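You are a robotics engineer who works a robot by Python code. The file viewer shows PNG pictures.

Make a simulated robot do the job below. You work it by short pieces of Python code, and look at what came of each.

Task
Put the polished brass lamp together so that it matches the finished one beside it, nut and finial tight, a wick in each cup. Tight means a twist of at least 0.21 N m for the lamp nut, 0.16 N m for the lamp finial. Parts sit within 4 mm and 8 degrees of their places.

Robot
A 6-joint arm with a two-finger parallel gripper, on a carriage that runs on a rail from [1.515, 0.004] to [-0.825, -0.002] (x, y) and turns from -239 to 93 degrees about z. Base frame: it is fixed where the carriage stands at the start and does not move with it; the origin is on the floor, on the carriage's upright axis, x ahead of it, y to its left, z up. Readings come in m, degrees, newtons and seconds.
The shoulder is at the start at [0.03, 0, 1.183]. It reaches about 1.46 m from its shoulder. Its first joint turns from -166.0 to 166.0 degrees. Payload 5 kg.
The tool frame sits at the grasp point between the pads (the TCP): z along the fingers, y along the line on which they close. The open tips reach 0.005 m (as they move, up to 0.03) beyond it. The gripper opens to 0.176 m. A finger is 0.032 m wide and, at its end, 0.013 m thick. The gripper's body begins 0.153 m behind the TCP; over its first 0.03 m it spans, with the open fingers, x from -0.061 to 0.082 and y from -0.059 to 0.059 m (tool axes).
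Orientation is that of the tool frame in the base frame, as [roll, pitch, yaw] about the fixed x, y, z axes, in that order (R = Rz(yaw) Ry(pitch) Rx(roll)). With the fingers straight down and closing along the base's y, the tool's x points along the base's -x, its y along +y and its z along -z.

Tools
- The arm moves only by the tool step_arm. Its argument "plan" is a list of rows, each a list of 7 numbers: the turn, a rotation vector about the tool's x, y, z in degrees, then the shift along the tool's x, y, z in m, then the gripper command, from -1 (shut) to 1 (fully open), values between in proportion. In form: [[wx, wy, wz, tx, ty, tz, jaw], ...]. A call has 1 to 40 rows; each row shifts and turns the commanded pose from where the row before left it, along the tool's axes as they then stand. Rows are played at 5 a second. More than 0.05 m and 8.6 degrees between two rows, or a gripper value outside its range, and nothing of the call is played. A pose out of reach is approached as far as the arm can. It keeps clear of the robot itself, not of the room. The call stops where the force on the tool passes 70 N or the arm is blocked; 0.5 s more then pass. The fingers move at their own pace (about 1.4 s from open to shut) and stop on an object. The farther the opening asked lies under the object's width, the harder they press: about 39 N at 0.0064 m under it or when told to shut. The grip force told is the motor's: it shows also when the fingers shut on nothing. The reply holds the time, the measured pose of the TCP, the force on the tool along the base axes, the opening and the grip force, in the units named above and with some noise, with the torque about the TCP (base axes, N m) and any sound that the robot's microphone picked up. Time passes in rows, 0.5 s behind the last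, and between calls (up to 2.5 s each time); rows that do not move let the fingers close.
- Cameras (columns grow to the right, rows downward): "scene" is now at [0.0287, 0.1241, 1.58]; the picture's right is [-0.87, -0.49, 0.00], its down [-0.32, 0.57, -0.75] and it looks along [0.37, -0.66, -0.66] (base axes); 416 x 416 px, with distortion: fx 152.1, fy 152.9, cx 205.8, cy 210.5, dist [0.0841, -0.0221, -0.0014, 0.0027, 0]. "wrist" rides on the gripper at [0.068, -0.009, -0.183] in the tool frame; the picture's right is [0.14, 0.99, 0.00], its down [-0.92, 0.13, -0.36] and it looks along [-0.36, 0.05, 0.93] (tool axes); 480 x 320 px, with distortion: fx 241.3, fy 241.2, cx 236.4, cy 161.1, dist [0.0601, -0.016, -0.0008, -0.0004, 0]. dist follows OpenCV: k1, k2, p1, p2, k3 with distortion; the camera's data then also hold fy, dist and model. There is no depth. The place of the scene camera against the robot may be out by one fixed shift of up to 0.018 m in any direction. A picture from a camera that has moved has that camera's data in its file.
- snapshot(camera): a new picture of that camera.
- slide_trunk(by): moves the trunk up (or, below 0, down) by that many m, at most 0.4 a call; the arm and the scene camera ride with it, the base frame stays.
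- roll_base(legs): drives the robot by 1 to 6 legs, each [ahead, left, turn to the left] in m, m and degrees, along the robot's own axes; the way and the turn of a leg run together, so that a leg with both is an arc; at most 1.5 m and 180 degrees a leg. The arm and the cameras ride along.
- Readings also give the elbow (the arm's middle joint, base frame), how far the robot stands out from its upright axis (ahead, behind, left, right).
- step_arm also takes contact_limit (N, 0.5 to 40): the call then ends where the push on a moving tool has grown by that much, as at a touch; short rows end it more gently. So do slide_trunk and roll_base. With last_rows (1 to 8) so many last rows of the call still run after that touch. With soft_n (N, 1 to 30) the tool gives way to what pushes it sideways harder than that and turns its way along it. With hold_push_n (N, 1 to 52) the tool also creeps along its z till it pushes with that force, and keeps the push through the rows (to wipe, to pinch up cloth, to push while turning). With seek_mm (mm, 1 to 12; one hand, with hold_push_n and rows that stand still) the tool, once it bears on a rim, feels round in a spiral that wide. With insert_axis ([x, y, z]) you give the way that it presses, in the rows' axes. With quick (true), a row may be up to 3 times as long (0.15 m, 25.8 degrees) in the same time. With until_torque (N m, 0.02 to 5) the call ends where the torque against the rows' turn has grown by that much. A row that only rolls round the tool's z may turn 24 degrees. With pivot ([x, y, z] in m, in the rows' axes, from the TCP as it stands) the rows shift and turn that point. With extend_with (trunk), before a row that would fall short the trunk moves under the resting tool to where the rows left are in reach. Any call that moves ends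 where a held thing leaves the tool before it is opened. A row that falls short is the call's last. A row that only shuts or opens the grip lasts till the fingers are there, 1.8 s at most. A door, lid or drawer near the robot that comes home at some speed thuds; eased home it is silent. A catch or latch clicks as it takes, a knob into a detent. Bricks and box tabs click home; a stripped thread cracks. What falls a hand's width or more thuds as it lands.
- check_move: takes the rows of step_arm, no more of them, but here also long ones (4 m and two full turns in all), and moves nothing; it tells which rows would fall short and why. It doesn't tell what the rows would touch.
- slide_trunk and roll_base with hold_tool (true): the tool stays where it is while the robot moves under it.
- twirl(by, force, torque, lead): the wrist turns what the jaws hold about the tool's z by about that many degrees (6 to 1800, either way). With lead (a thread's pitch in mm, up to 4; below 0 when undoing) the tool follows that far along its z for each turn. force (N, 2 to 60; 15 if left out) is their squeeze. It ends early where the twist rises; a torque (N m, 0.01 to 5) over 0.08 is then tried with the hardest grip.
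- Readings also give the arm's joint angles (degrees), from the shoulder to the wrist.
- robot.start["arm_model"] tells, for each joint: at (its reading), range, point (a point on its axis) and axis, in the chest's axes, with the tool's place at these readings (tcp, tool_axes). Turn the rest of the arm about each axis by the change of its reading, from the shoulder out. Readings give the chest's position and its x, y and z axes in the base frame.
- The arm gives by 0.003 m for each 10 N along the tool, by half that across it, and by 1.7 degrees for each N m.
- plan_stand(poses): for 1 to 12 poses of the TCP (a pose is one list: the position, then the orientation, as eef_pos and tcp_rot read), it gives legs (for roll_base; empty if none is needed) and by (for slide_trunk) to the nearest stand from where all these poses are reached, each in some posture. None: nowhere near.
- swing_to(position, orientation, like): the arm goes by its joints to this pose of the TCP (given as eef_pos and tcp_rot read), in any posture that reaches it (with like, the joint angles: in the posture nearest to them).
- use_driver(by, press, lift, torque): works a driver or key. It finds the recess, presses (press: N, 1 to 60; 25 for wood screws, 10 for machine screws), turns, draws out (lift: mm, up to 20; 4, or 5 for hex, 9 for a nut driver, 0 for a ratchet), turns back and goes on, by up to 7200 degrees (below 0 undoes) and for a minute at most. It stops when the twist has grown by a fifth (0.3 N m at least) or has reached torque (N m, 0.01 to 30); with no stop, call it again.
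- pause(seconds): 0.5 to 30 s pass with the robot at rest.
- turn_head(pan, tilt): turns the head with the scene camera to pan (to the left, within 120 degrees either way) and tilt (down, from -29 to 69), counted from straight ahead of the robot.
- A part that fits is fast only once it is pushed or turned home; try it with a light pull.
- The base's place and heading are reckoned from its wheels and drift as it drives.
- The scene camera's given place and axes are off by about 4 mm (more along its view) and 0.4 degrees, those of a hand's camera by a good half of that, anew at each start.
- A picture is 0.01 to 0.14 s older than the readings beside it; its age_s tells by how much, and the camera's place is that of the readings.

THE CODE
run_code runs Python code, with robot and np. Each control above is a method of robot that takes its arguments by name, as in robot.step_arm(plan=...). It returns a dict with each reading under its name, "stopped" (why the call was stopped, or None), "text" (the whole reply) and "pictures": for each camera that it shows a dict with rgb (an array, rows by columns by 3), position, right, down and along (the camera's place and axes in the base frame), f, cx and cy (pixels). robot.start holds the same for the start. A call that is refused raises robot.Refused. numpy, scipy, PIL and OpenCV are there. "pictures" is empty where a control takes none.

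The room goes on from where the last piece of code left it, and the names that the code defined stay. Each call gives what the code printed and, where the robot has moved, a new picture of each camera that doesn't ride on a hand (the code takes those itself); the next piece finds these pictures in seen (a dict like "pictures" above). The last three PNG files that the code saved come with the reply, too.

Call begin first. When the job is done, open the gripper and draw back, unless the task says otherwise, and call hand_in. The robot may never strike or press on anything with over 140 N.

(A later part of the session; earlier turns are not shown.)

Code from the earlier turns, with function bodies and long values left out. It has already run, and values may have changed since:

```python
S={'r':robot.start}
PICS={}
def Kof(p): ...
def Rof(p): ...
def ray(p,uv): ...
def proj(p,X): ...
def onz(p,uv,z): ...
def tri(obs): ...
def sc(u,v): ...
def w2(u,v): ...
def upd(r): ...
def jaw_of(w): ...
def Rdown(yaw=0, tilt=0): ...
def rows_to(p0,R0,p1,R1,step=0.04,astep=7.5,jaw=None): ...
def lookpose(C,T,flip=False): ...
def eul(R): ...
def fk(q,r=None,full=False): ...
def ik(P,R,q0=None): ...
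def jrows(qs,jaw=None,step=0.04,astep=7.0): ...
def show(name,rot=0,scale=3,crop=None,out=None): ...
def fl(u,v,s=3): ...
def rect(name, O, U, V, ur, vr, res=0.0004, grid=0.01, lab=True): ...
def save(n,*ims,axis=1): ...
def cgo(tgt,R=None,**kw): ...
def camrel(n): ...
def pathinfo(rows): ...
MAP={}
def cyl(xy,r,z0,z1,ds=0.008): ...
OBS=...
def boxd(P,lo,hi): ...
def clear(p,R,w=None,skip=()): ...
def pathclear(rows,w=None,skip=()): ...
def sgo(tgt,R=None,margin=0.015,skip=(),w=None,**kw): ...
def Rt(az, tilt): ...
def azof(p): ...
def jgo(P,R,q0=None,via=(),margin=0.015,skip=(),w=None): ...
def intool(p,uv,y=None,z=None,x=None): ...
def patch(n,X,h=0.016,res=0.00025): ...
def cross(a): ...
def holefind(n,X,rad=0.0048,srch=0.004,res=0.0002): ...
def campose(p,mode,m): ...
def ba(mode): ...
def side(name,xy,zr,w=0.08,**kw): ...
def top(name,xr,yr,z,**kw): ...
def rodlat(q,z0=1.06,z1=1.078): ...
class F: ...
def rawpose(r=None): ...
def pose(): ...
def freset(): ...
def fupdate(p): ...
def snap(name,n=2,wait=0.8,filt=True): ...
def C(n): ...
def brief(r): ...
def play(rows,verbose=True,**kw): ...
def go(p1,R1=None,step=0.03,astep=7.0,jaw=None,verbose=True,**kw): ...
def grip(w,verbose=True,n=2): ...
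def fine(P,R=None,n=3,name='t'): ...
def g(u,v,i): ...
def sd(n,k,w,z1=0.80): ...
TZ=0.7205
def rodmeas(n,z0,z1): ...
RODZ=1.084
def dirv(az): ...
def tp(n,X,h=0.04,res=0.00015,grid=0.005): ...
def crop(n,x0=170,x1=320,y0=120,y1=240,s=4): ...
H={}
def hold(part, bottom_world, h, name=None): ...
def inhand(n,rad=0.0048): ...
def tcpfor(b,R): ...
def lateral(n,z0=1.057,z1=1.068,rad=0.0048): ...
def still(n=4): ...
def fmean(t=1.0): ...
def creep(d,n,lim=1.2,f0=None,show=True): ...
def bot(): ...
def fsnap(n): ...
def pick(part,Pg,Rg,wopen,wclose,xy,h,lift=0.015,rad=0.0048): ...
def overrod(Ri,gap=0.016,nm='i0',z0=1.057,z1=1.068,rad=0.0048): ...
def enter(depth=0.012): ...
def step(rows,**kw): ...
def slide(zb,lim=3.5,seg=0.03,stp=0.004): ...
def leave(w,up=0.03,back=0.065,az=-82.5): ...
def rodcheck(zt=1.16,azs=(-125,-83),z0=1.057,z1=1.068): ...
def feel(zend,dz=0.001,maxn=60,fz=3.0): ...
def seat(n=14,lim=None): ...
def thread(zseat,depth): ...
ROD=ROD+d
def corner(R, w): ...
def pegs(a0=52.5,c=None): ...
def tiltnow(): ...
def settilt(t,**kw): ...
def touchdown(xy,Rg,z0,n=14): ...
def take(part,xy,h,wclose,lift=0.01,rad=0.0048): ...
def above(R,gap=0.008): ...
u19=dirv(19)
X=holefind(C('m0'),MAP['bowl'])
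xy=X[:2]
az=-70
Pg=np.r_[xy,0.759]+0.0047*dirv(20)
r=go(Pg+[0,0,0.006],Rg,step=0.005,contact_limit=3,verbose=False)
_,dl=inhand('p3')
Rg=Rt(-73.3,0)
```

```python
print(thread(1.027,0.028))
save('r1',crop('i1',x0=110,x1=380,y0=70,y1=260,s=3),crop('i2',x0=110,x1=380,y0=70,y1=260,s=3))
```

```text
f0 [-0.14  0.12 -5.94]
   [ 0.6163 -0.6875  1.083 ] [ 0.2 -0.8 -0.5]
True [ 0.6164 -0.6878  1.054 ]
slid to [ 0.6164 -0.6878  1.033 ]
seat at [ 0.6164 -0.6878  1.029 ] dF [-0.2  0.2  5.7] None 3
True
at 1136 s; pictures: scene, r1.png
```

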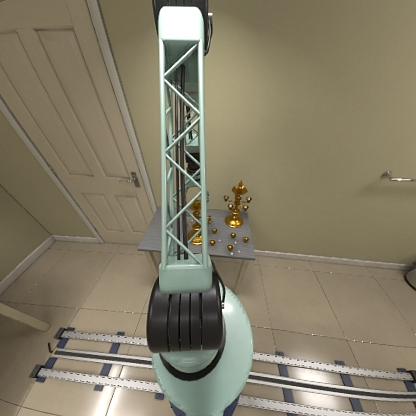

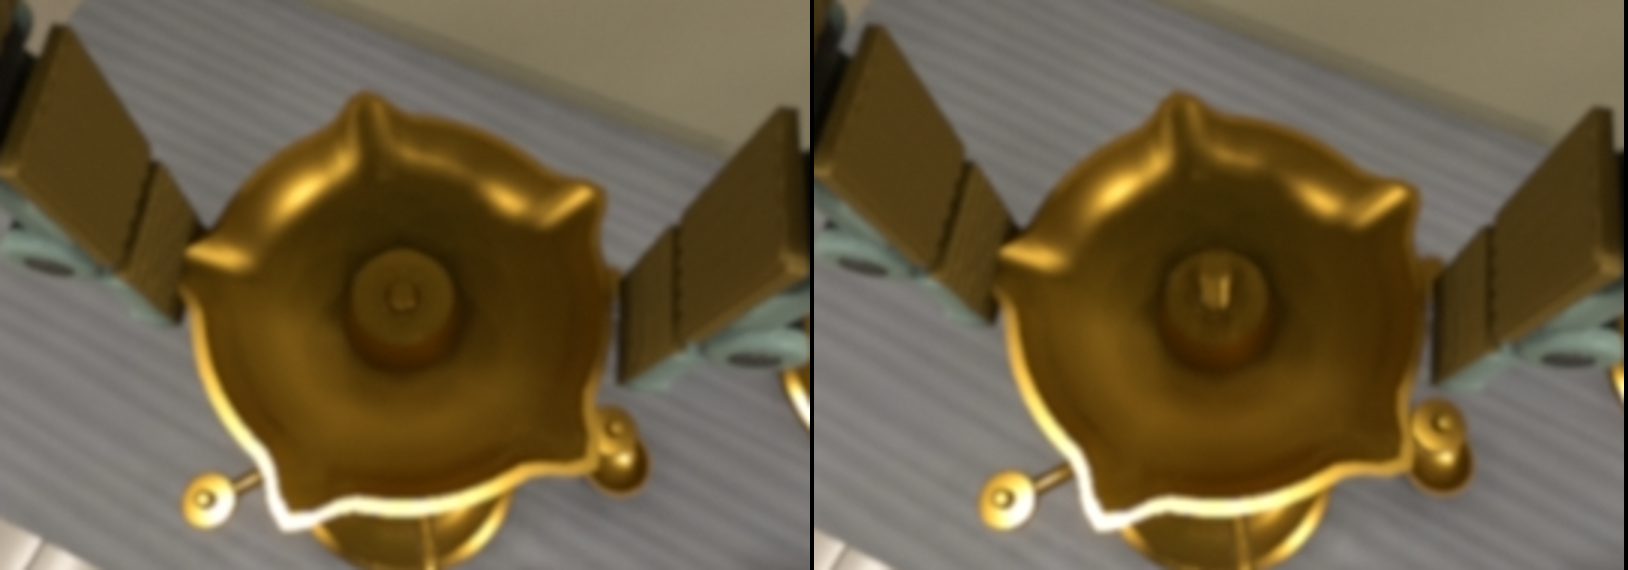

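```python
grip(0.15,verbose=False)
sgo([F.p[0],F.p[1],1.15],step=0.02,verbose=False,skip=('stack',),margin=0.004)
OBS['stack']=np.r_[OBS['stack'],cyl(ROD,0.068,1.04,1.064,0.012)]
sgo([0.80,-0.66,1.15],Rt(-70,0),verbose=False);grip(0.176,verbose=False);settilt(45)
Pv,Rv2=lookpose([0.95,-0.50,1.0],[ROD[0],ROD[1],0.94]);print(Pv,ik(Pv,Rv2,[50,60,0,130,70,-60,-20]))
sgo([0.85,-0.62,1.05],Rt(-110,52),verbose=False)
sgo(Pv,Rv2,verbose=False);fine(Pv,Rv2,name='v0');print(S['r']['joint angles'])
FL=tri([(C('a0'),fl(770,594)),(C('a1'),fl(730,301)),(C('a2'),fl(770,47)),(C('a5'),fl(716,488)),(C('a6'),fl(756,186))]);print(FL);FL=FL[0][:2]
save('r1',side('v0',ROD,(0.72,1.16),0.08),side('a2',FL,(0.72,1.16),0.08))
```

```text
[67.5, 34.3, 0.0, 141.6, 0.7, -40.7, -0.3]
[ 0.7803 -0.5952  0.9674] (array([ 42.7,  63. ,   0. , 110.7, 114.4, -62.4,  -6.6]), np.float64(0.0))
fine err [-0.04 -0.03 -0.16] sd 0.38
[42.8, 62.9, 0.0, 110.6, 114.7, -62.4, -6.7]
(array([ 0.3053, -0.8999,  1.1458]), [array([0.3, 0.3]), array([ 0.8, -0.6]), array([-0.3,  0. ]), array([-1.2, -0.3]), array([0. , 0.8])])
at 1152 s; pictures: scene, r1.png
```

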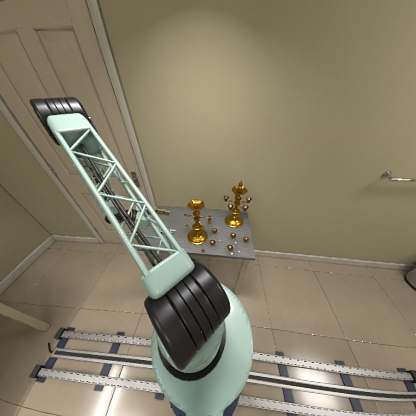

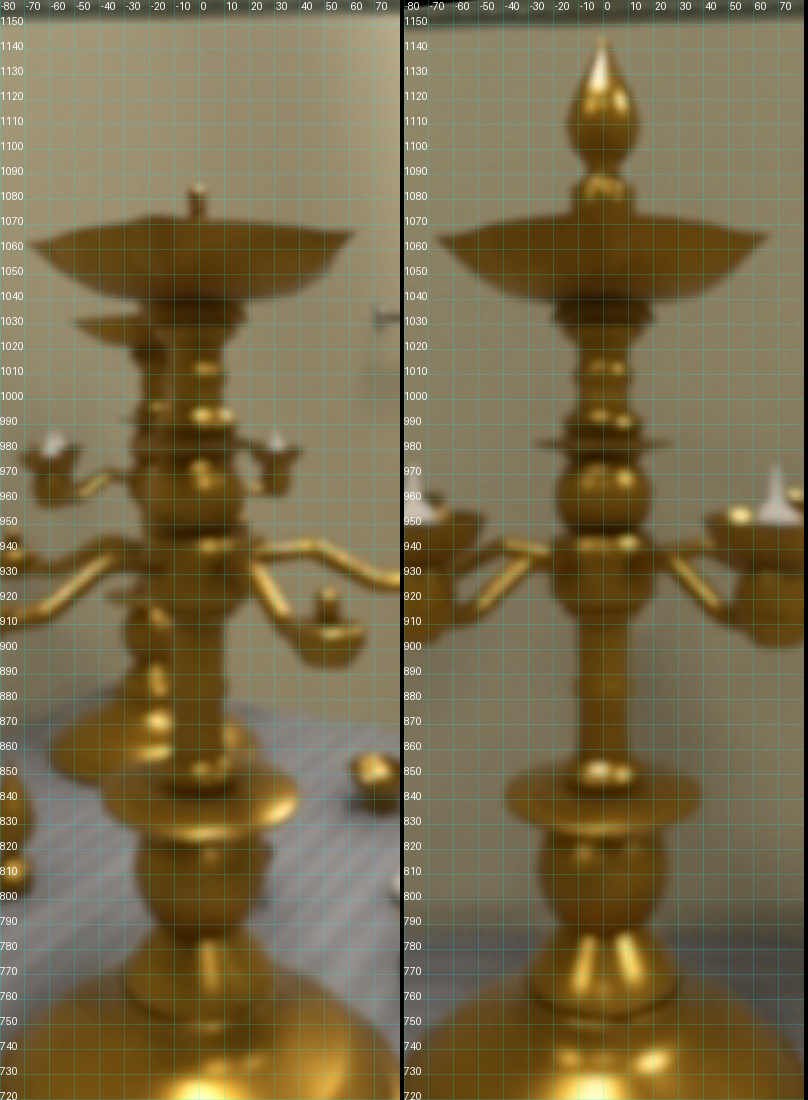

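```python
sgo([0.85,-0.60,0.92],Rt(-100,45),verbose=False);grip(0.05,verbose=False)
sgo([0.80,-0.57,0.82],Rt(-70,28),verbose=False,astep=4);print(S['r']['joint angles'])
az=-87;Rg=Rt(az,28);Pg=np.r_[MAP['nut'][:2],TZ+0.0012]-corner(Rg,0.027);print(Pg,clear(Pg,Rg))
sgo([0.68,-0.55,0.795],Rt(-76,28),step=0.015,verbose=False)
sgo(Pg+[0,0,0.04],Rg,step=0.012,verbose=False)
fine(Pg+[0,0,0.025],Rg,name='m0');print(S['r']['joint angles'])
print((holefind(C('m0'),MAP['nut'],rad=0.0044)-MAP['nut'])*1000)
save('r1',side('m0',MAP['nut'][:2],(0.70,0.75),0.025,res=0.0001,grid=0.005),tp('m0',MAP['nut'],0.02,0.0001))
```

```text
[62.8, 65.5, 0.0, 135.9, 4.8, -49.2, 3.7]
[ 0.5558 -0.553   0.7548] {'rod': (0.152, 0.109), 'base': (0.186, 0.026), 'lamp': (0.288, 0.29), 'wall': (0.502, 0.457), 'stack': (0.128, 0.077), 'spider': (0.059, 0.094), 'finial': (0.334, 0.264)}
fine err [-0.23  0.27  0.04] sd 0.38
[87.2, 73.5, 0.0, 142.1, 0.1, -63.8, -0.3]
[ 0.2 -0.2  0. ]
at 1167 s; pictures: scene, r1.png
```

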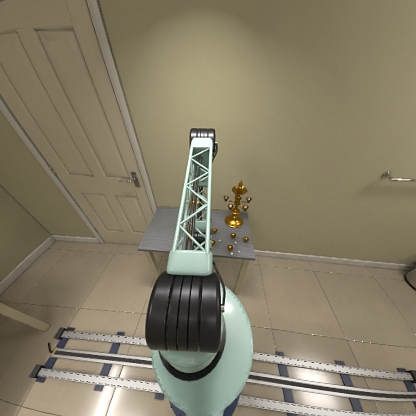

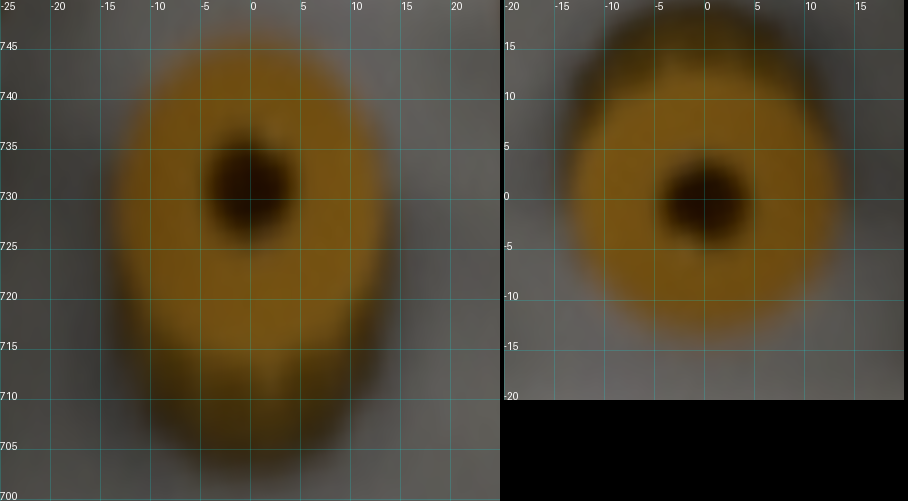

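```python
pick('nut',Pg,Rg,0.045,0.023,MAP['nut'][:2],0.0105,rad=0.0044)
assert 0.024<S['r']['opening']<0.03
sgo([F.p[0],-0.548,0.79],step=0.008,verbose=False)
sgo([0.70,-0.55,0.795],Rt(-74,28),step=0.015,verbose=False)
sgo([0.83,-0.60,0.80],Rt(-65,28),step=0.015,verbose=False)
NUT2=np.array([0.86,-0.76]);Rn=Rt(azof(NUT2),28)
sgo(tcpfor(np.r_[NUT2,TZ+0.02],Rn),Rn,step=0.015,verbose=False)
fine(tcpfor(np.r_[NUT2,TZ+0.004],Rn),Rn);S['f0']=fmean()
print(seat(lim=1.0));grip(0.045);go(F.p+[0,0,0.06],step=0.01,verbose=False)
sgo(np.r_[NUT2,0.85],verbose=False);settilt(0)
Rg=Rt(azof(NUT2),0);fine(np.r_[NUT2,0.785],Rg,name='m0')
X=holefind(C('m0'),np.r_[NUT2,0.731],rad=0.0044);print(X)
save('r2',tp('m0',X,0.02,0.0001))
```

```text
fine err [-0.07  0.38  0.09] sd 0.33
[ 0.0163 -0.      0.0303]
p0 hole off: ahead 0.41, tool y 0.18 mm
t 1173.8 est [ 0.5558 -0.5526  0.7549] pos [0.5556, -0.5512, 0.7555] rot [-179.9, 28.0, 92.9] F [-0.05, 0.31, 0.22] open 0.0281 gf 22.3 stop None
p1 hole off: ahead 0.40, tool y -0.02 mm
t 1176.7 est [ 0.5558 -0.5526  0.77  ] pos [0.5551, -0.5528, 0.7704] rot [-179.9, 28.0, 92.9] F [0.16, -0.3, -0.36] open 0.0281 gf 23.0 stop None
p2 hole off: ahead 0.40, tool y -0.02 mm
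fine err [ 0.09  0.33 -0.05] sd 0.38
seat at [ 0.8601 -0.7597  0.7195] dF [-0.2 -0.2  3. ] None 4
True
t 1196.5 est [ 0.8601 -0.7598  0.7539] pos [0.8606, -0.7602, 0.7546] rot [179.9, 27.6, 113.2] F [-0.1, 0.37, 2.82] open 0.0448 gf 0.0 stop None
[66.6, 63.3, 0.0, 92.4, 0.0, 24.5, -0.1]
fine err [ 0.08  0.13 -0.1 ] sd 0.37
[ 0.8608 -0.7612  0.731 ]
at 1206 s; pictures: scene, r1.png, r2.png
```

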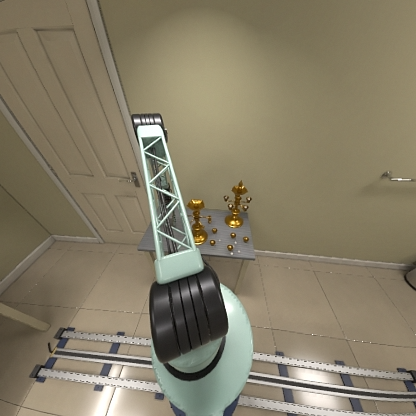

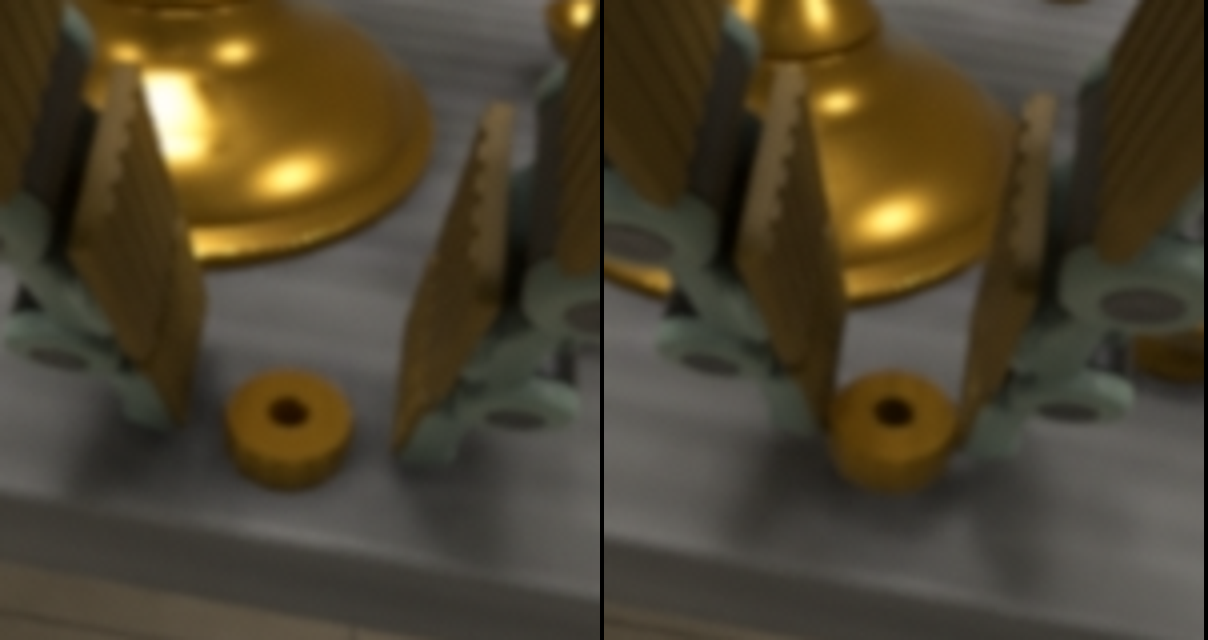

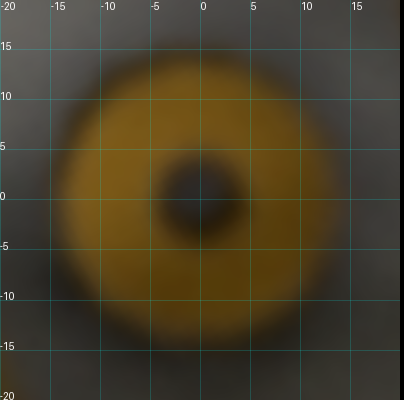

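```python
xy=X[:2]+[-0.0002,0.0003];Pg=np.r_[xy,0.7512]
pick('nut',Pg,Rg,0.045,0.023,xy,0.0105,rad=0.0044)
assert 0.024<S['r']['opening']<0.03
sgo(F.p+[0,0,0.10],step=0.015,verbose=False)
sgo([0.80,-0.72,1.15],step=0.025,verbose=False)
Rg=Rt(-40,0);above(Rg,gap=0.006);print(S['r']['text'])
save('r2',crop('i0',y0=100))
```

```text
fine err [-0.2  -0.12 -0.17] sd 0.33
[0.     0.0002 0.0305]
p0 hole off: ahead -0.02, tool y 0.45 mm
t 1213.2 est [ 0.8604 -0.761   0.751 ] pos [0.86, -0.7612, 0.7502] rot [-179.9, 0.0, 113.9] F [0.24, -0.14, -0.03] open 0.0281 gf 23.4 stop None
p1 hole off: ahead -0.16, tool y -0.37 mm
t 1216.3 est [ 0.8608 -0.7609  0.7663] pos [0.861, -0.7611, 0.7675] rot [-179.9, 0.0, 113.9] F [0.08, -0.08, -0.57] open 0.0281 gf 23.0 stop None
p2 hole off: ahead 0.00, tool y 0.00 mm
fine err [-0.38 -0.08 -0.2 ] sd 0.32
[82.7, 36.3, 0.0, 113.7, -0.4, 29.8, -41.9]
i0 hole off: ahead -0.74, tool y -0.36 mm
time_s: 1230.4
eef_pos: [0.6152, -0.6879, 1.1191]
tcp_rot: [-179.6, 0.0, 139.8]
contact_force: [0.0, 0.3, -0.2]
mean force: [0.21, -0.21, -0.8]
wrist_torque: [0.01, 0.01, 0.0]
opening: 0.0281
grip_force: 23.2
joint angles: [82.7, 36.3, 0.0, 113.7, -0.4, 29.8, -41.9]
elbow: [0.5809, -0.4135, 1.8391]
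trunk travel left (down, up): [-0.308, 0.042]
robot x, y, heading: [0.4944, 0.0031, 0.5]
stands out: [1.25, 1.551, 0.29, 0.761]
chest position: [0.4953, 0.0015, 1.3419]
chest axes: [[1.0, 0.0057, 0.0], [-0.0057, 1.0, 0.0], [0.0, 0.0, 1.0]]
head pan, tilt: [-85.0, 40.9]
at 1230 s; pictures: scene, r1.png, r2.png
```

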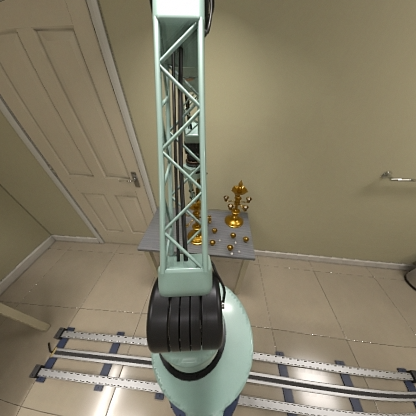

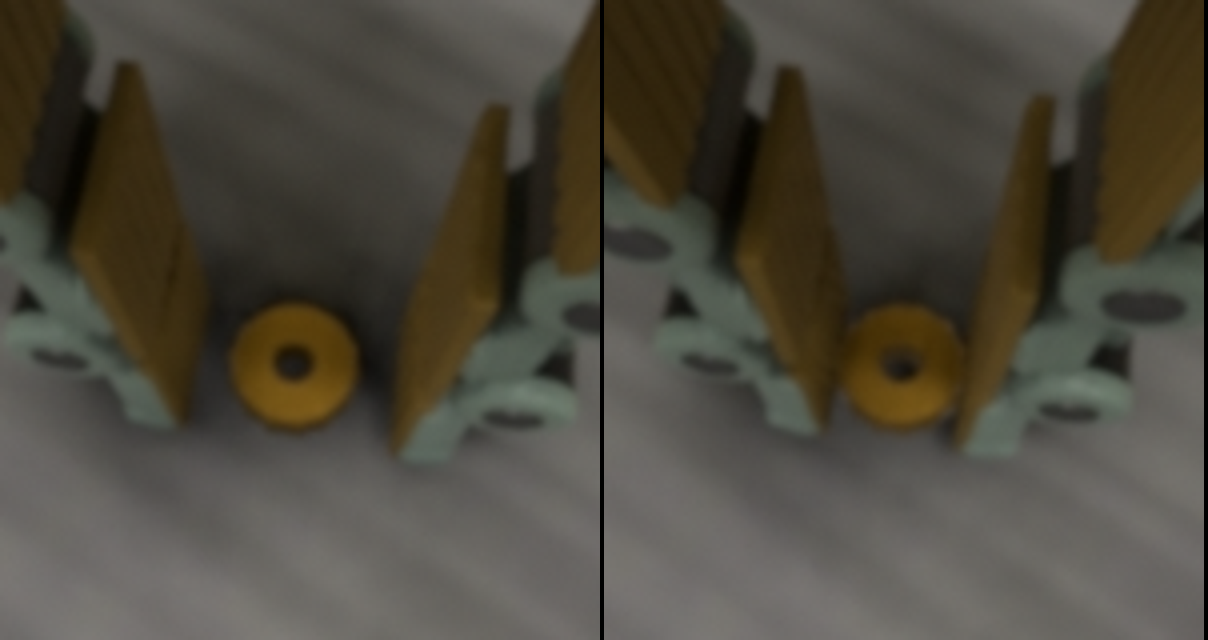

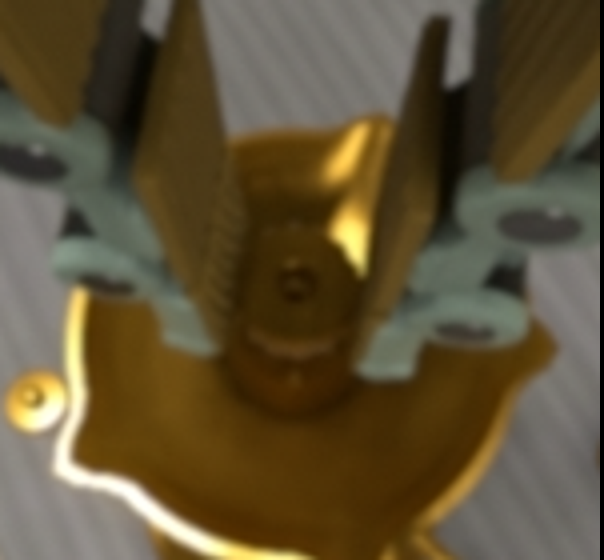

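```python
def spin(deg,per=8.0,dz=0.0,**kw):
    n=int(np.ceil(abs(deg)/per));return play([[0,0,deg/n,0,0,dz/n,S['jaw']]]*n,verbose=False,**kw)
go(F.p+[0,0,0.006],verbose=False)
spin(-115)
Rg=Rt(75,0);fine(tcpfor([ROD[0],ROD[1],RODZ+0.004],Rg),Rg,n=5,name='i0');print(S['r']['joint angles'],S['r']['tcp_rot'])
S['f0']=fmean(1.5)
for i in range(14):
    df=fmean(0.6)-S['f0']*[0,0,1];print(np.round(bot(),4),np.round(df,1))
    lat=np.hypot(*df[:2]);d=np.zeros(3)
    if df[2]>2.0 and lat<0.8: break
    if lat>0.7: d[:2]=df[:2]/lat*min(0.0005,lat*0.0004)
    if df[2]<2: d[2]=-0.001 if df[2]<0.7 else -0.0005
    step(rows_to(*pose(),F.p+d,F.R))
fsnap('i1');save('r1',crop('i0',y0=100),crop('i1',y0=100));print(S['r']['text'])
```

```text
fine err [-0.05  0.21  0.02] sd 0.32
[82.8, 36.4, 0.0, 113.7, 0.1, 29.9, -157.5] [180.0, 0.1, -105.2]
[ 0.6164 -0.6872  1.088 ] [-0.3  0.  -0.1]
[ 0.6164 -0.6872  1.087 ] [-0.   0.1  0. ]
[ 0.6164 -0.6872  1.086 ] [ 0.   0.4 -0. ]
[ 0.6164 -0.6872  1.085 ] [ 0.2 -0.4  0.4]
[ 0.6164 -0.6872  1.084 ] [ 0.6 -1.4  2. ]
[ 0.6166 -0.6876  1.0835] [-0.2 -2.1  2. ]
[ 0.6165 -0.6881  1.0835] [-1.5 -1.8  1.8]
[ 0.6162 -0.6885  1.083 ] [ 0.  -0.1 -0.1]
[ 0.6162 -0.6885  1.082 ] [-0.1  0.2  0.1]
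[ 0.6162 -0.6885  1.081 ] [ 0.  -0.2 -0.2]
[ 0.6162 -0.6885  1.08  ] [-0.5 -0.1 -0. ]
[ 0.6162 -0.6885  1.079 ] [-0.1  0.4  0.1]
[ 0.6162 -0.6885  1.078 ] [ 0.   0.4 -0.3]
[ 0.6162 -0.6885  1.077 ] [ 0.1  0.2 -0. ]
time_s: 1257.3
eef_pos: [0.6173, -0.6887, 1.1052]
tcp_rot: [-180.0, 0.1, -105.1]
contact_force: [-1.3, 0.6, -0.7]
mean force: [-0.14, 0.17, -0.58]
wrist_torque: [-0.01, -0.03, 0.03]
opening: 0.0281
grip_force: 22.9
joint angles: [82.8, 37.5, 0.0, 113.7, 0.1, 28.9, -157.5]
elbow: [0.5813, -0.4257, 1.8281]
trunk travel left (down, up): [-0.308, 0.042]
robot x, y, heading: [0.4944, 0.0031, 0.5]
stands out: [1.25, 1.551, 0.29, 0.778]
chest position: [0.4953, 0.0015, 1.3419]
chest axes: [[1.0, 0.0057, 0.0], [-0.0057, 1.0, 0.0], [0.0, 0.0, 1.0]]
head pan, tilt: [-85.0, 40.9]
at 1257 s; pictures: scene, r1.png
```

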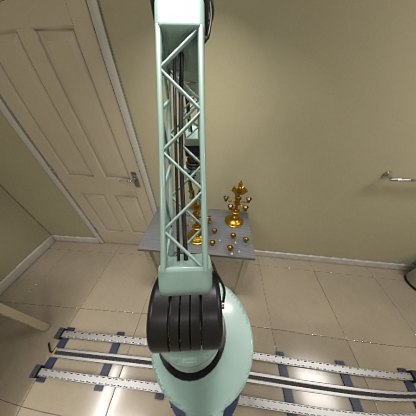

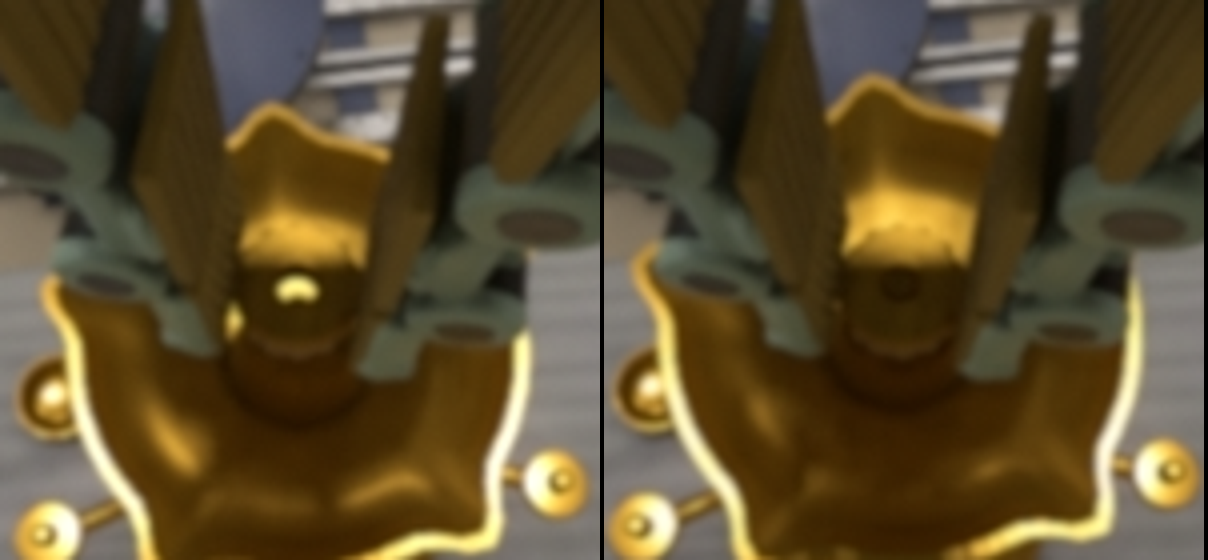

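```python
def bear(n=24,fz=2.0):
    for i in range(n):
        df=fmean(0.6)-S['f0']*[0,0,1]
        if np.linalg.norm(df)>0.8: print(np.round(bot(),4),np.round(df,1))
        lat=np.hypot(*df[:2]);d=np.zeros(3)
        if df[2]>fz and lat<0.9: return True
        if lat>0.7: d[:2]=df[:2]/lat*min(0.0004,lat*0.0003)
        if df[2]<fz: d[2]=-0.001 if df[2]<0.7 else -0.0005
        step(rows_to(*pose(),F.p+d,F.R))
    return False
print(bear(),bot())
fsnap('i2');save('r1',crop('i1',y0=100),crop('i2',y0=100));print(S['r']['text'])
```

```text
[ 0.6162 -0.6885  1.065 ] [-1.3  0.2 -0. ]
[ 0.6158 -0.6884  1.064 ] [-1.7  0.3  0.8]
[ 0.6154 -0.6884  1.0635] [-2.   0.7  0.6]
[ 0.6151 -0.6882  1.0625] [-0.5  0.3  3.2]
True [ 0.6151 -0.6882  1.0625]
time_s: 1273.2
eef_pos: [0.6171, -0.6875, 1.0937]
tcp_rot: [-180.0, 0.1, -105.1]
contact_force: [0.1, 0.1, 2.4]
mean force: [-0.72, 0.81, 2.64]
wrist_torque: [0.02, 0.02, -0.04]
opening: 0.0281
grip_force: 22.5
joint angles: [82.8, 38.3, 0.0, 114.0, 0.1, 27.7, -157.5]
elbow: [0.583, -0.4313, 1.8232]
trunk travel left (down, up): [-0.308, 0.042]
robot x, y, heading: [0.4944, 0.0031, 0.5]
stands out: [1.25, 1.551, 0.291, 0.778]
chest position: [0.4953, 0.0016, 1.3419]
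chest axes: [[1.0, 0.0057, 0.0], [-0.0057, 1.0, -0.0001], [0.0, 0.0001, 1.0]]
head pan, tilt: [-85.0, 40.9]
at 1273 s; pictures: scene, r1.png
```

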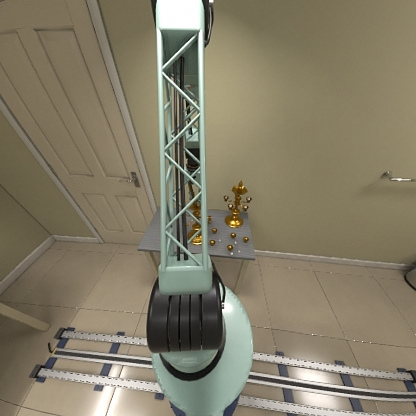

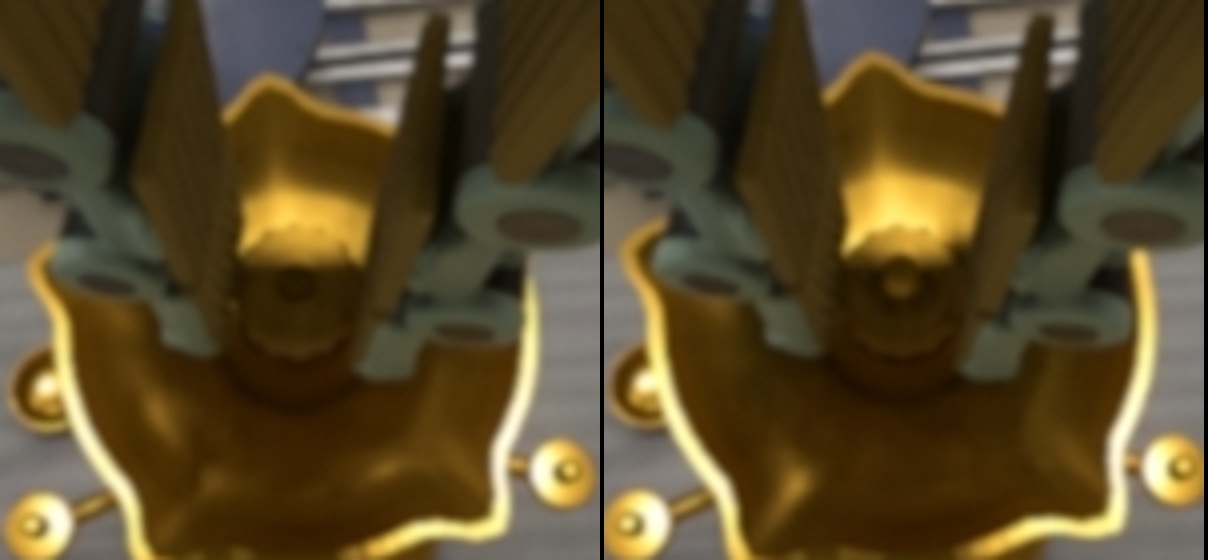

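```python
def screw(n,deg=40,pitch=0.0015,target=1.0,tq=0.15):
    for i in range(n):
        if S['r']['joint angles'][6]+deg>168: break
        r=spin(deg,dz=pitch*deg/360,until_torque=tq)
        rr=upd(robot.pause(seconds=0.8));df=np.array(rr['mean force'])-S['f0']*[0,0,1]
        print('j7',rr['joint angles'][6],np.round(bot(),4),'read z',rr['eef_pos'][2],np.round(df,1),'Tz',r['wrist_torque'][2],rr['wrist_torque'][2],r['stopped'] or '')
        if r['stopped']: return False
        d=np.zeros(3);lat=np.hypot(*df[:2])
        if lat>0.9: d[:2]=df[:2]/lat*min(0.0005,lat*0.0002)
        if abs(df[2]-target)>1.2: d[2]=np.clip((df[2]-target)*0.00028,-0.001,0.001)
        if np.any(d): step(rows_to(*pose(),F.p+d,F.R))
    return True
screw(8)
fsnap('i3');save('r1',crop('i3',x0=110,x1=380,y0=70,y1=260,s=3))
```

```text
j7 -118.2 [ 0.6151 -0.6882  1.0624] read z 1.0936 [3.5 0.7 2.9] Tz 0.02 -0.02 
j7 -77.7 [ 0.6155 -0.6881  1.0627] read z 1.0934 [-0.1  0.3  3.4] Tz 0.0 -0.01 
j7 -37.7 [ 0.6155 -0.6881  1.0632] read z 1.0933 [ 0.  -0.1  0.4] Tz -0.01 -0.04 
j7 2.7 [ 0.6156 -0.6881  1.0631] read z 1.0932 [-0.4  2.9  0.1] Tz 0.05 0.05 
j7 42.5 [ 0.6155 -0.6876  1.0629] read z 1.0928 [ 3.4  0.5 -2.6] Tz 0.0 0.03 
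j7 82.7 [ 0.616  -0.6875  1.0617] read z 1.0927 [ 0.1 -3.   3. ] Tz 0.0 0.04 
j7 122.6 [ 0.616  -0.688   1.0621] read z 1.0925 [-0.1  0.   0.5] Tz 0.06 -0.06 
j7 162.5 [ 0.616  -0.6881  1.062 ] read z 1.0924 [ 0.3  0.  -2.9] Tz 0.01 -0.03
at 1293 s; pictures: scene, r1.png
```

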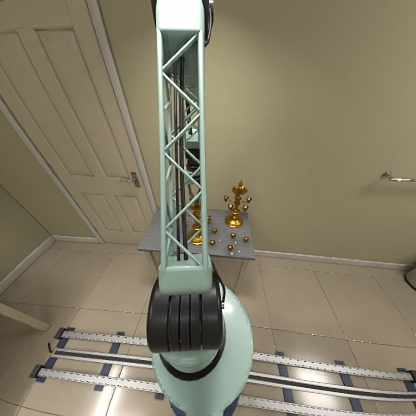

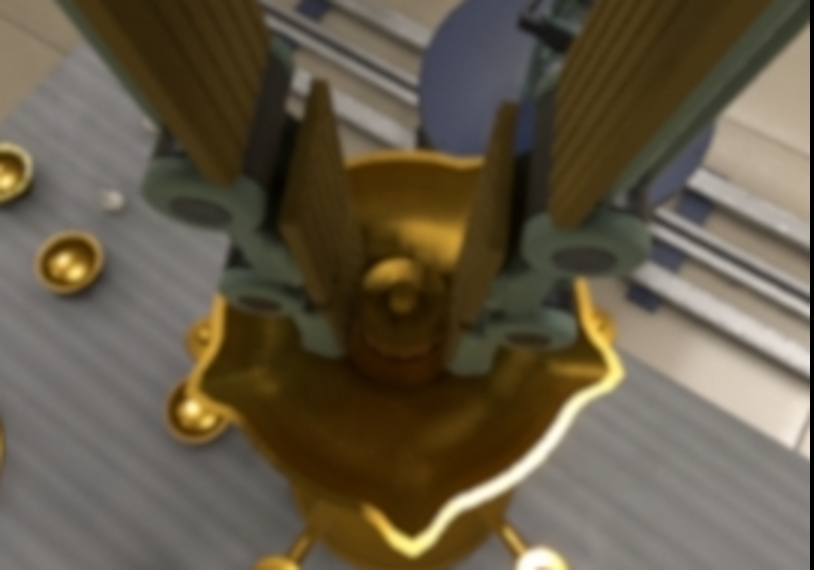

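```python
r=upd(robot.twirl(by=1800,force=20,torque=0.30,lead=1.5));print(r['text']);freset();S['jaw']=jaw_of(r['opening'])
fsnap('i4');save('r1',crop('i4',x0=110,x1=380,y0=70,y1=260,s=3))
```

```text
time_s: 1357.6
eef_pos: [0.618, -0.6881, 1.0895]
tcp_rot: [179.2, 0.5, -55.3]
contact_force: [0.2, -0.3, 0.1]
mean force: [0.09, 0.02, 0.04]
wrist_torque: [0.02, 0.0, -0.01]
opening: 0.0422
grip_force: 0.0
joint angles: [82.3, 38.7, 0.0, 114.0, -2.0, 27.4, 155.1]
elbow: [0.5883, -0.4337, 1.8173]
trunk travel left (down, up): [-0.308, 0.042]
robot x, y, heading: [0.4944, 0.0031, 0.5]
stands out: [1.25, 1.551, 0.29, 0.763]
chest position: [0.4953, 0.0015, 1.3419]
chest axes: [[1.0, 0.0057, 0.0], [-0.0057, 1.0, 0.0], [0.0, 0.0, 1.0]]
head pan, tilt: [-85.0, 40.9]
fingers rolled: 1070.0
strokes: 7
at 1358 s; pictures: scene, r1.png
```

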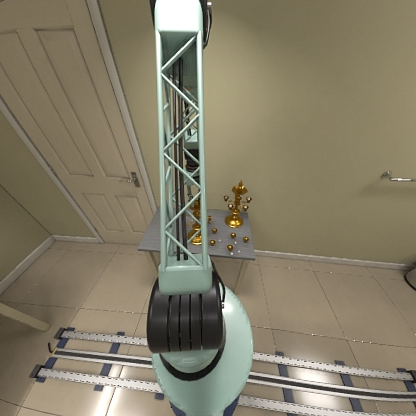

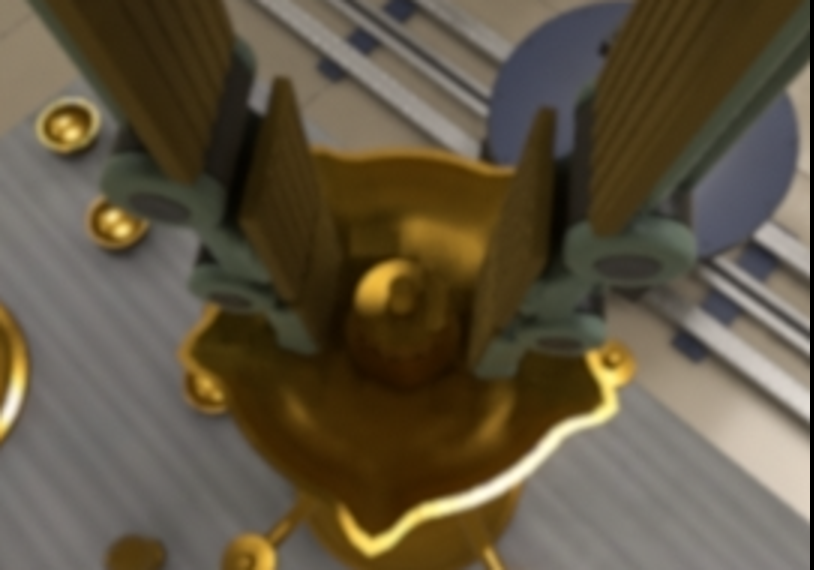

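```python
print({k:v for k,v in r.items() if k not in('text','pictures')})
go(F.p+[0,0,0.05],step=0.01,verbose=False)
sgo([ROD[0],ROD[1],1.15],Rt(-145,0),verbose=False,margin=0.005);sgo([ROD[0],ROD[1],1.15],Rt(-83,0),verbose=False,margin=0.005)
grip(0.176,verbose=False);snap('t0')
sgo([ROD[0],ROD[1],1.17],verbose=False);settilt(45)
sgo([ROD[0],ROD[1]-0.02,1.135],Rt(-83,55),verbose=False,margin=0.005)
fine([ROD[0],ROD[1]-0.02,1.125],Rt(-83,55),name='v1');print(S['r']['joint angles'])
save('r1',side('v1',ROD,(1.02,1.12),0.04,res=0.00015,grid=0.005),side('a5',FL,(1.02,1.12),0.04,res=0.00015,grid=0.005))
save('r2',rect(C('t0'),[ROD[0],ROD[1],1.061],[1,0,0],[0,1,0],(-.09,.09),(-.09,.09),res=0.00025))
```

```text
{'stopped': None, 'time_s': 1357.6, 'eef_pos': [0.618, -0.6881, 1.0895], 'tcp_rot': [179.2, 0.5, -55.3], 'contact_force': [0.2, -0.3, 0.1], 'mean force': [0.09, 0.02, 0.04], 'wrist_torque': [0.02, 0.0, -0.01], 'opening': 0.0422, 'grip_force': 0.0, 'joint angles': [82.3, 38.7, 0.0, 114.0, -2.0, 27.4, 155.1], 'elbow': [0.5883, -0.4337, 1.8173], 'trunk travel left (down, up)': [-0.308, 0.042], 'robot x, y, heading': [0.4944, 0.0031, 0.5], 'stands out': [1.25, 1.551, 0.29, 0.763], 'chest position': [0.4953, 0.0015, 1.3419], 'chest axes': [[1.0, 0.0057, 0.0], [-0.0057, 1.0, 0.0], [0.0, 0.0, 1.0]], 'head pan, tilt': [-85.0, 40.9], 'fingers rolled': 1070.0, 'strokes': 7}
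[82.8, 31.4, 0.0, 143.8, -0.2, -40.0, 0.4]
fine err [0.28 0.11 0.43] sd 0.37
[82.7, 42.7, 0.0, 146.6, 0.7, -64.3, 0.1]
at 1377 s; pictures: scene, r1.png, r2.png
```

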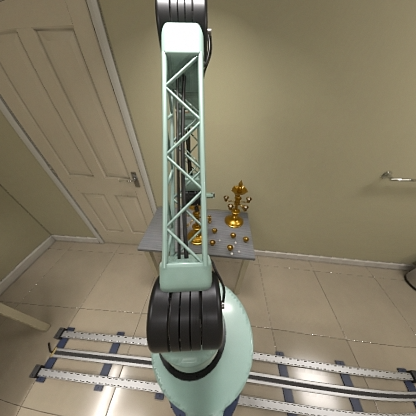

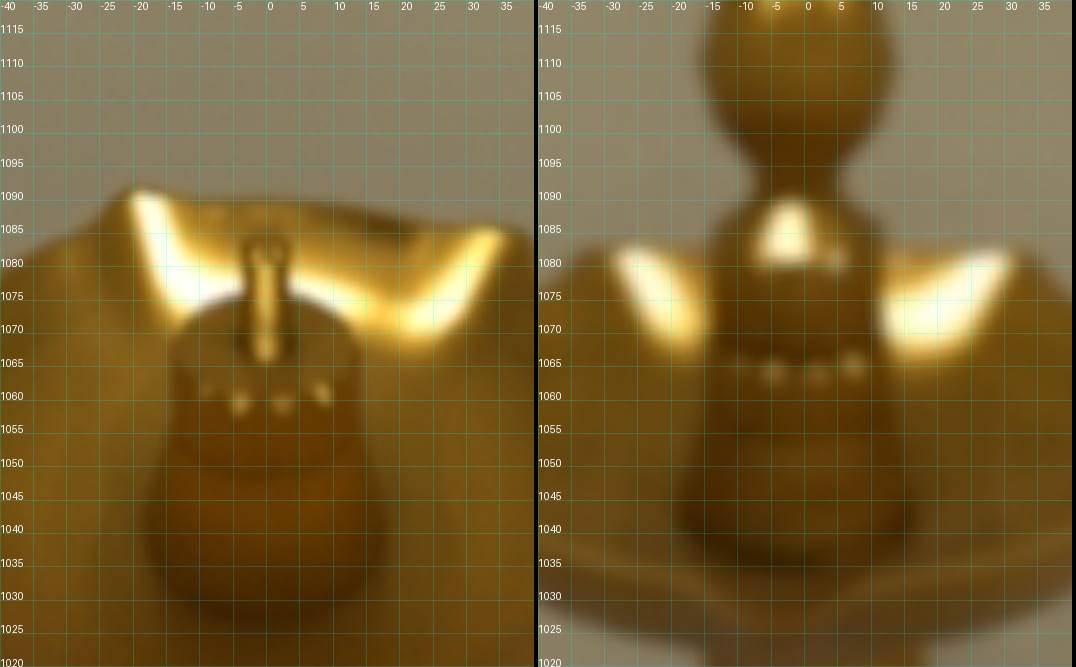

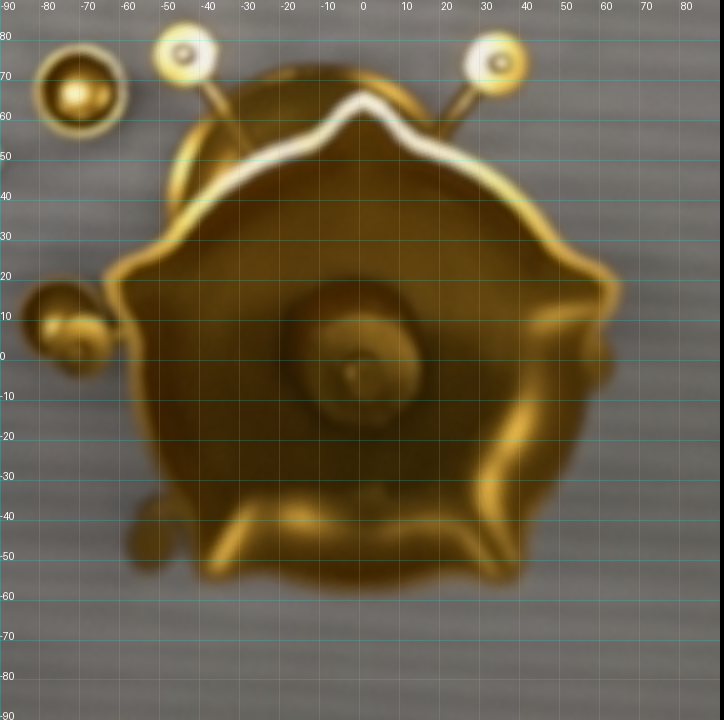

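```python
sgo([ROD[0],ROD[1]-0.01,1.17],Rt(-83,45),verbose=False,margin=0.005);settilt(0);grip(0.042,verbose=False)
Rg=Rt(-20,0);AX=np.array([0.6160,-0.6880])
sgo(np.r_[AX,1.13],Rg,verbose=False,margin=0.005)
fine(np.r_[AX,1.10],Rg,n=4,name='t');go(np.r_[AX,1.093],Rg,step=0.003,contact_limit=3,verbose=False);fine(np.r_[AX,1.0888],Rg,n=3,name='t')
def tq(n=6):
    T=[];Fs=[]
    for i in range(n):
        r=upd(robot.pause(seconds=0.5));T.append(r['wrist_torque']);Fs.append(r['mean force'])
    return np.mean(T,0),np.mean(Fs,0)
print('open',tq())
grip(0.018,n=4);print('shut',tq())
for i in range(6):
    spin(2.0,per=0.5);T,f=tq(5);print(S['r']['joint angles'][6],S['r']['tcp_rot'],np.round(T,3),np.round(f,1),S['r']['grip_force'])
    if abs(T[2])>0.27: break
```

```text
[82.8, 33.4, 0.0, 110.8, -0.2, 36.1, 0.5]
fine err [ 0.08 -0.04  0.14] sd 0.34
fine err [-0.26  0.09  0.02] sd 0.31
open (array([-0.0117,  0.005 , -0.0017]), array([-0.095 , -0.055 , -0.0833]))
t 1399.4 est [ 0.6157 -0.6879  1.0888] pos [0.6158, -0.6878, 1.0885] rot [179.8, 0.2, 160.3] F [-0.74, 0.77, 0.13] open 0.0287 gf 36.2 stop None
shut (array([0.05 , 0.015, 0.02 ]), array([-1.2417,  1.305 ,  0.0017]))
-61.1 [179.9, 0.1, 158.3] [-0.01  0.02  0.03] [0.1 3.1 0.2] 36.5
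-59.2 [179.9, -0.1, 156.4] [-0.016  0.     0.048] [3.  3.6 0. ] 36.0
-57.3 [180.0, 0.0, 154.5] [-0.004 -0.02   0.058] [2.8 3.4 0. ] 36.6
-55.1 [179.9, 0.0, 152.6] [-0.004 -0.012  0.032] [-0.4  0.6  2.4] 35.8
-53.0 [179.9, -0.1, 150.5] [-0.004  0.038  0.044] [-0.   3.2  2.7] 36.5
-51.5 [179.8, 0.1, 148.5] [ 0.18  -0.098  0.04 ] [2.3 3.2 3.1] 36.1
at 1424 s; pictures: scene
```

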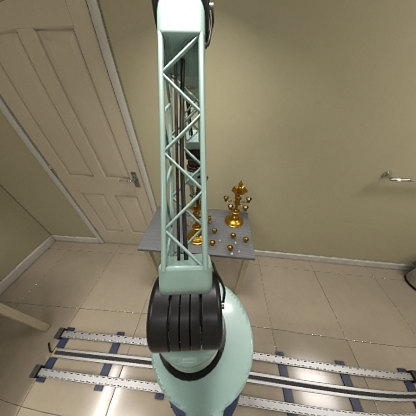

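```python
def tighten(n,deg=20,stopT=0.12,pitch=0.0015,per=2.5):
    for i in range(n):
        if S['r']['joint angles'][6]+deg>168: print('wrist end');return False
        r=spin(deg,per=per,dz=pitch*deg/360,until_torque=stopT);T,f=tq(3)
        print(S['r']['joint angles'][6],'z',S['r']['eef_pos'][2],np.round(T,3),np.round(f,1),S['r']['grip_force'],(r['stopped'] or '')[:70],*[l for l in r['text'].split('\n') if 'sound' in l or 'hear' in l])
        if T[2]>stopT: return True
        d=np.clip(f*0.00012,-0.0004,0.0004)*(abs(f)>2.0)
        if np.any(d): step(rows_to(*pose(),F.p+d,F.R))
    return False
print(tighten(11))
```

```text
-34.6 z 1.0884 [-0.01  -0.003 -0.027] [0.4 0.2 0.2] 36.5 stopped in row 8: the torque grew by the amount asked; the commanded p
-33.5 z 1.0884 [-0.007 -0.01  -0.033] [ 0.   0.2 -0. ] 36.2 stopped in row 2: the torque grew by the amount asked; the commanded p
-32.7 z 1.0884 [-0.003  0.003 -0.027] [-0.1  0.2  0. ] 36.5 stopped in row 2: the torque grew by the amount asked; the commanded p
-31.9 z 1.0884 [-0.007 -0.007 -0.067] [ 0.2  0.1 -0.2] 36.4 stopped in row 2: the torque grew by the amount asked; the commanded p
-31.0 z 1.0884 [-0.01   0.02  -0.047] [ 0.1  0.  -0.2] 35.8 stopped in row 2: the torque grew by the amount asked; the commanded p
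-30.2 z 1.0884 [ 0.007 -0.003 -0.04 ] [ 0.3 -0.  -0. ] 36.3 stopped in row 2: the torque grew by the amount asked; the commanded p
-29.4 z 1.0884 [-0.01   0.007 -0.043] [-0.1 -0.1 -0. ] 36.5 stopped in row 2: the torque grew by the amount asked; the commanded p
-28.5 z 1.0883 [-0.01   0.01  -0.023] [ 0.1 -0.1 -0.2] 36.2 stopped in row 2: the torque grew by the amount asked; the commanded p
-27.7 z 1.0883 [-0.017 -0.007 -0.043] [0.  0.3 0.1] 36.2 stopped in row 2: the torque grew by the amount asked; the commanded p
-26.9 z 1.0883 [ 0.003 -0.013 -0.05 ] [ 0.1 -0.1  0. ] 36.6 stopped in row 2: the torque grew by the amount asked; the commanded p
-26.1 z 1.0883 [ 0.017 -0.003 -0.067] [ 0.2  0.  -0. ] 35.6 stopped in row 2: the torque grew by the amount asked; the commanded p
False
at 1452 s; pictures: scene
```

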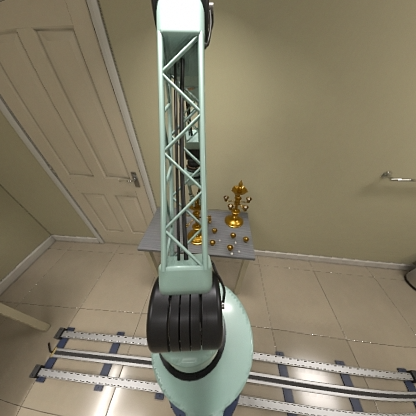

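```python
def snug(target,n=30,deg=1.0):
    for i in range(n):
        r=spin(deg,per=0.5);T,f=tq(4)
        print(S['r']['joint angles'][6],S['r']['tcp_rot'][2],'Tz end',r['wrist_torque'][2],np.round(T,3),np.round(f,1),S['r']['opening'],S['r']['grip_force'],r['stopped'] or '',*[l for l in r['text'].split('\n') if 'sound' in l or 'hear' in l])
        if T[2]>target: return True
    return False
print(snug(0.27,n=14))
```

```text
-25.5 122.8 Tz end 0.19 [0.008 0.01  0.07 ] [-0. -0. -0.] 0.0287 36.1 
-24.5 121.7 Tz end 0.19 [0.015 0.01  0.055] [ 0.   0.1 -0.1] 0.0287 36.6 
-23.4 120.8 Tz end 0.25 [-0.01   0.005  0.073] [0.3 0.2 2.4] 0.0287 36.5 
-22.4 119.8 Tz end 0.19 [-0.005  0.005  0.092] [0.2 0.  0.1] 0.0287 36.6 
-21.4 118.7 Tz end 0.18 [-0.025  0.008  0.065] [0.  0.1 0.2] 0.0287 36.2 
-20.4 117.7 Tz end 0.2 [0.002 0.005 0.082] [-0.   0.1  0.1] 0.0287 35.8 
-19.4 116.8 Tz end 0.17 [0.01  0.002 0.08 ] [ 0.3 -0.1  0.1] 0.0287 36.3 
-18.4 115.8 Tz end 0.24 [0.002 0.002 0.075] [ 0.1  0.  -0.1] 0.0287 36.1 
-17.4 114.8 Tz end 0.22 [ 0.    -0.005  0.08 ] [-0.  -0.   0.1] 0.0287 35.6 
-16.4 113.9 Tz end 0.22 [-0.005 -0.002  0.082] [-0.  -0.1  0.1] 0.0287 36.7 
-15.5 112.9 Tz end 0.22 [-0.018 -0.002  0.078] [ 0.  -0.2 -0.3] 0.0287 36.0 
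-14.5 111.8 Tz end 0.21 [-0.012  0.     0.085] [ 0.  -0.2  0.1] 0.0287 35.8 
-13.5 110.8 Tz end 0.24 [-0.01  -0.012  0.078] [ 0.1 -0.1  0. ] 0.0287 35.9 
-12.6 109.8 Tz end 0.24 [-0.01  -0.035  0.105] [ 3.3  0.2 -0.2] 0.0287 36.3 
False
at 1488 s; pictures: scene
```

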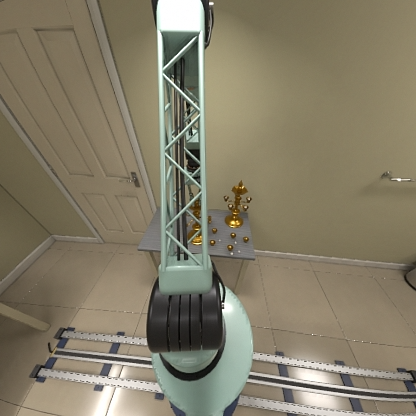

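```python
def nutview(n,z=1.068,h=0.02):
    q=C(n);p,R=q['tcp'];a=rect(q,[p[0],p[1],z],R[:,1],R[:,0],(-h,h),(-h,h),res=0.00011,grid=0).astype(float)
    a=a/np.percentile(a,97)*255;return np.clip(a,0,255).astype(np.uint8)
ims=[]
for i in range(4):
    snap('n%d'%i,n=8,wait=0.5,filt=False);PICS['n%d'%i]['filt']=pose();ims.append(nutview('n%d'%i))
    if i==3: break
    r=spin(5,per=1.25);print(r['joint angles'][6],r['wrist_torque'],r['contact_force'],r['opening'],r['grip_force'],*[l for l in r['text'].split('\n') if 'sound' in l or 'hear' in l])
save('r1',*ims)
```

```text
-7.7 [-0.02, 0.01, 0.25] [-0.3, -0.6, 1.1] 0.0287 35.9
-2.6 [0.03, 0.06, 0.09] [-0.6, 0.5, 0.0] 0.0287 35.5
2.4 [0.0, 0.01, 0.24] [0.3, -0.3, -0.1] 0.0287 36.3
at 1493 s; pictures: scene, r1.png
```

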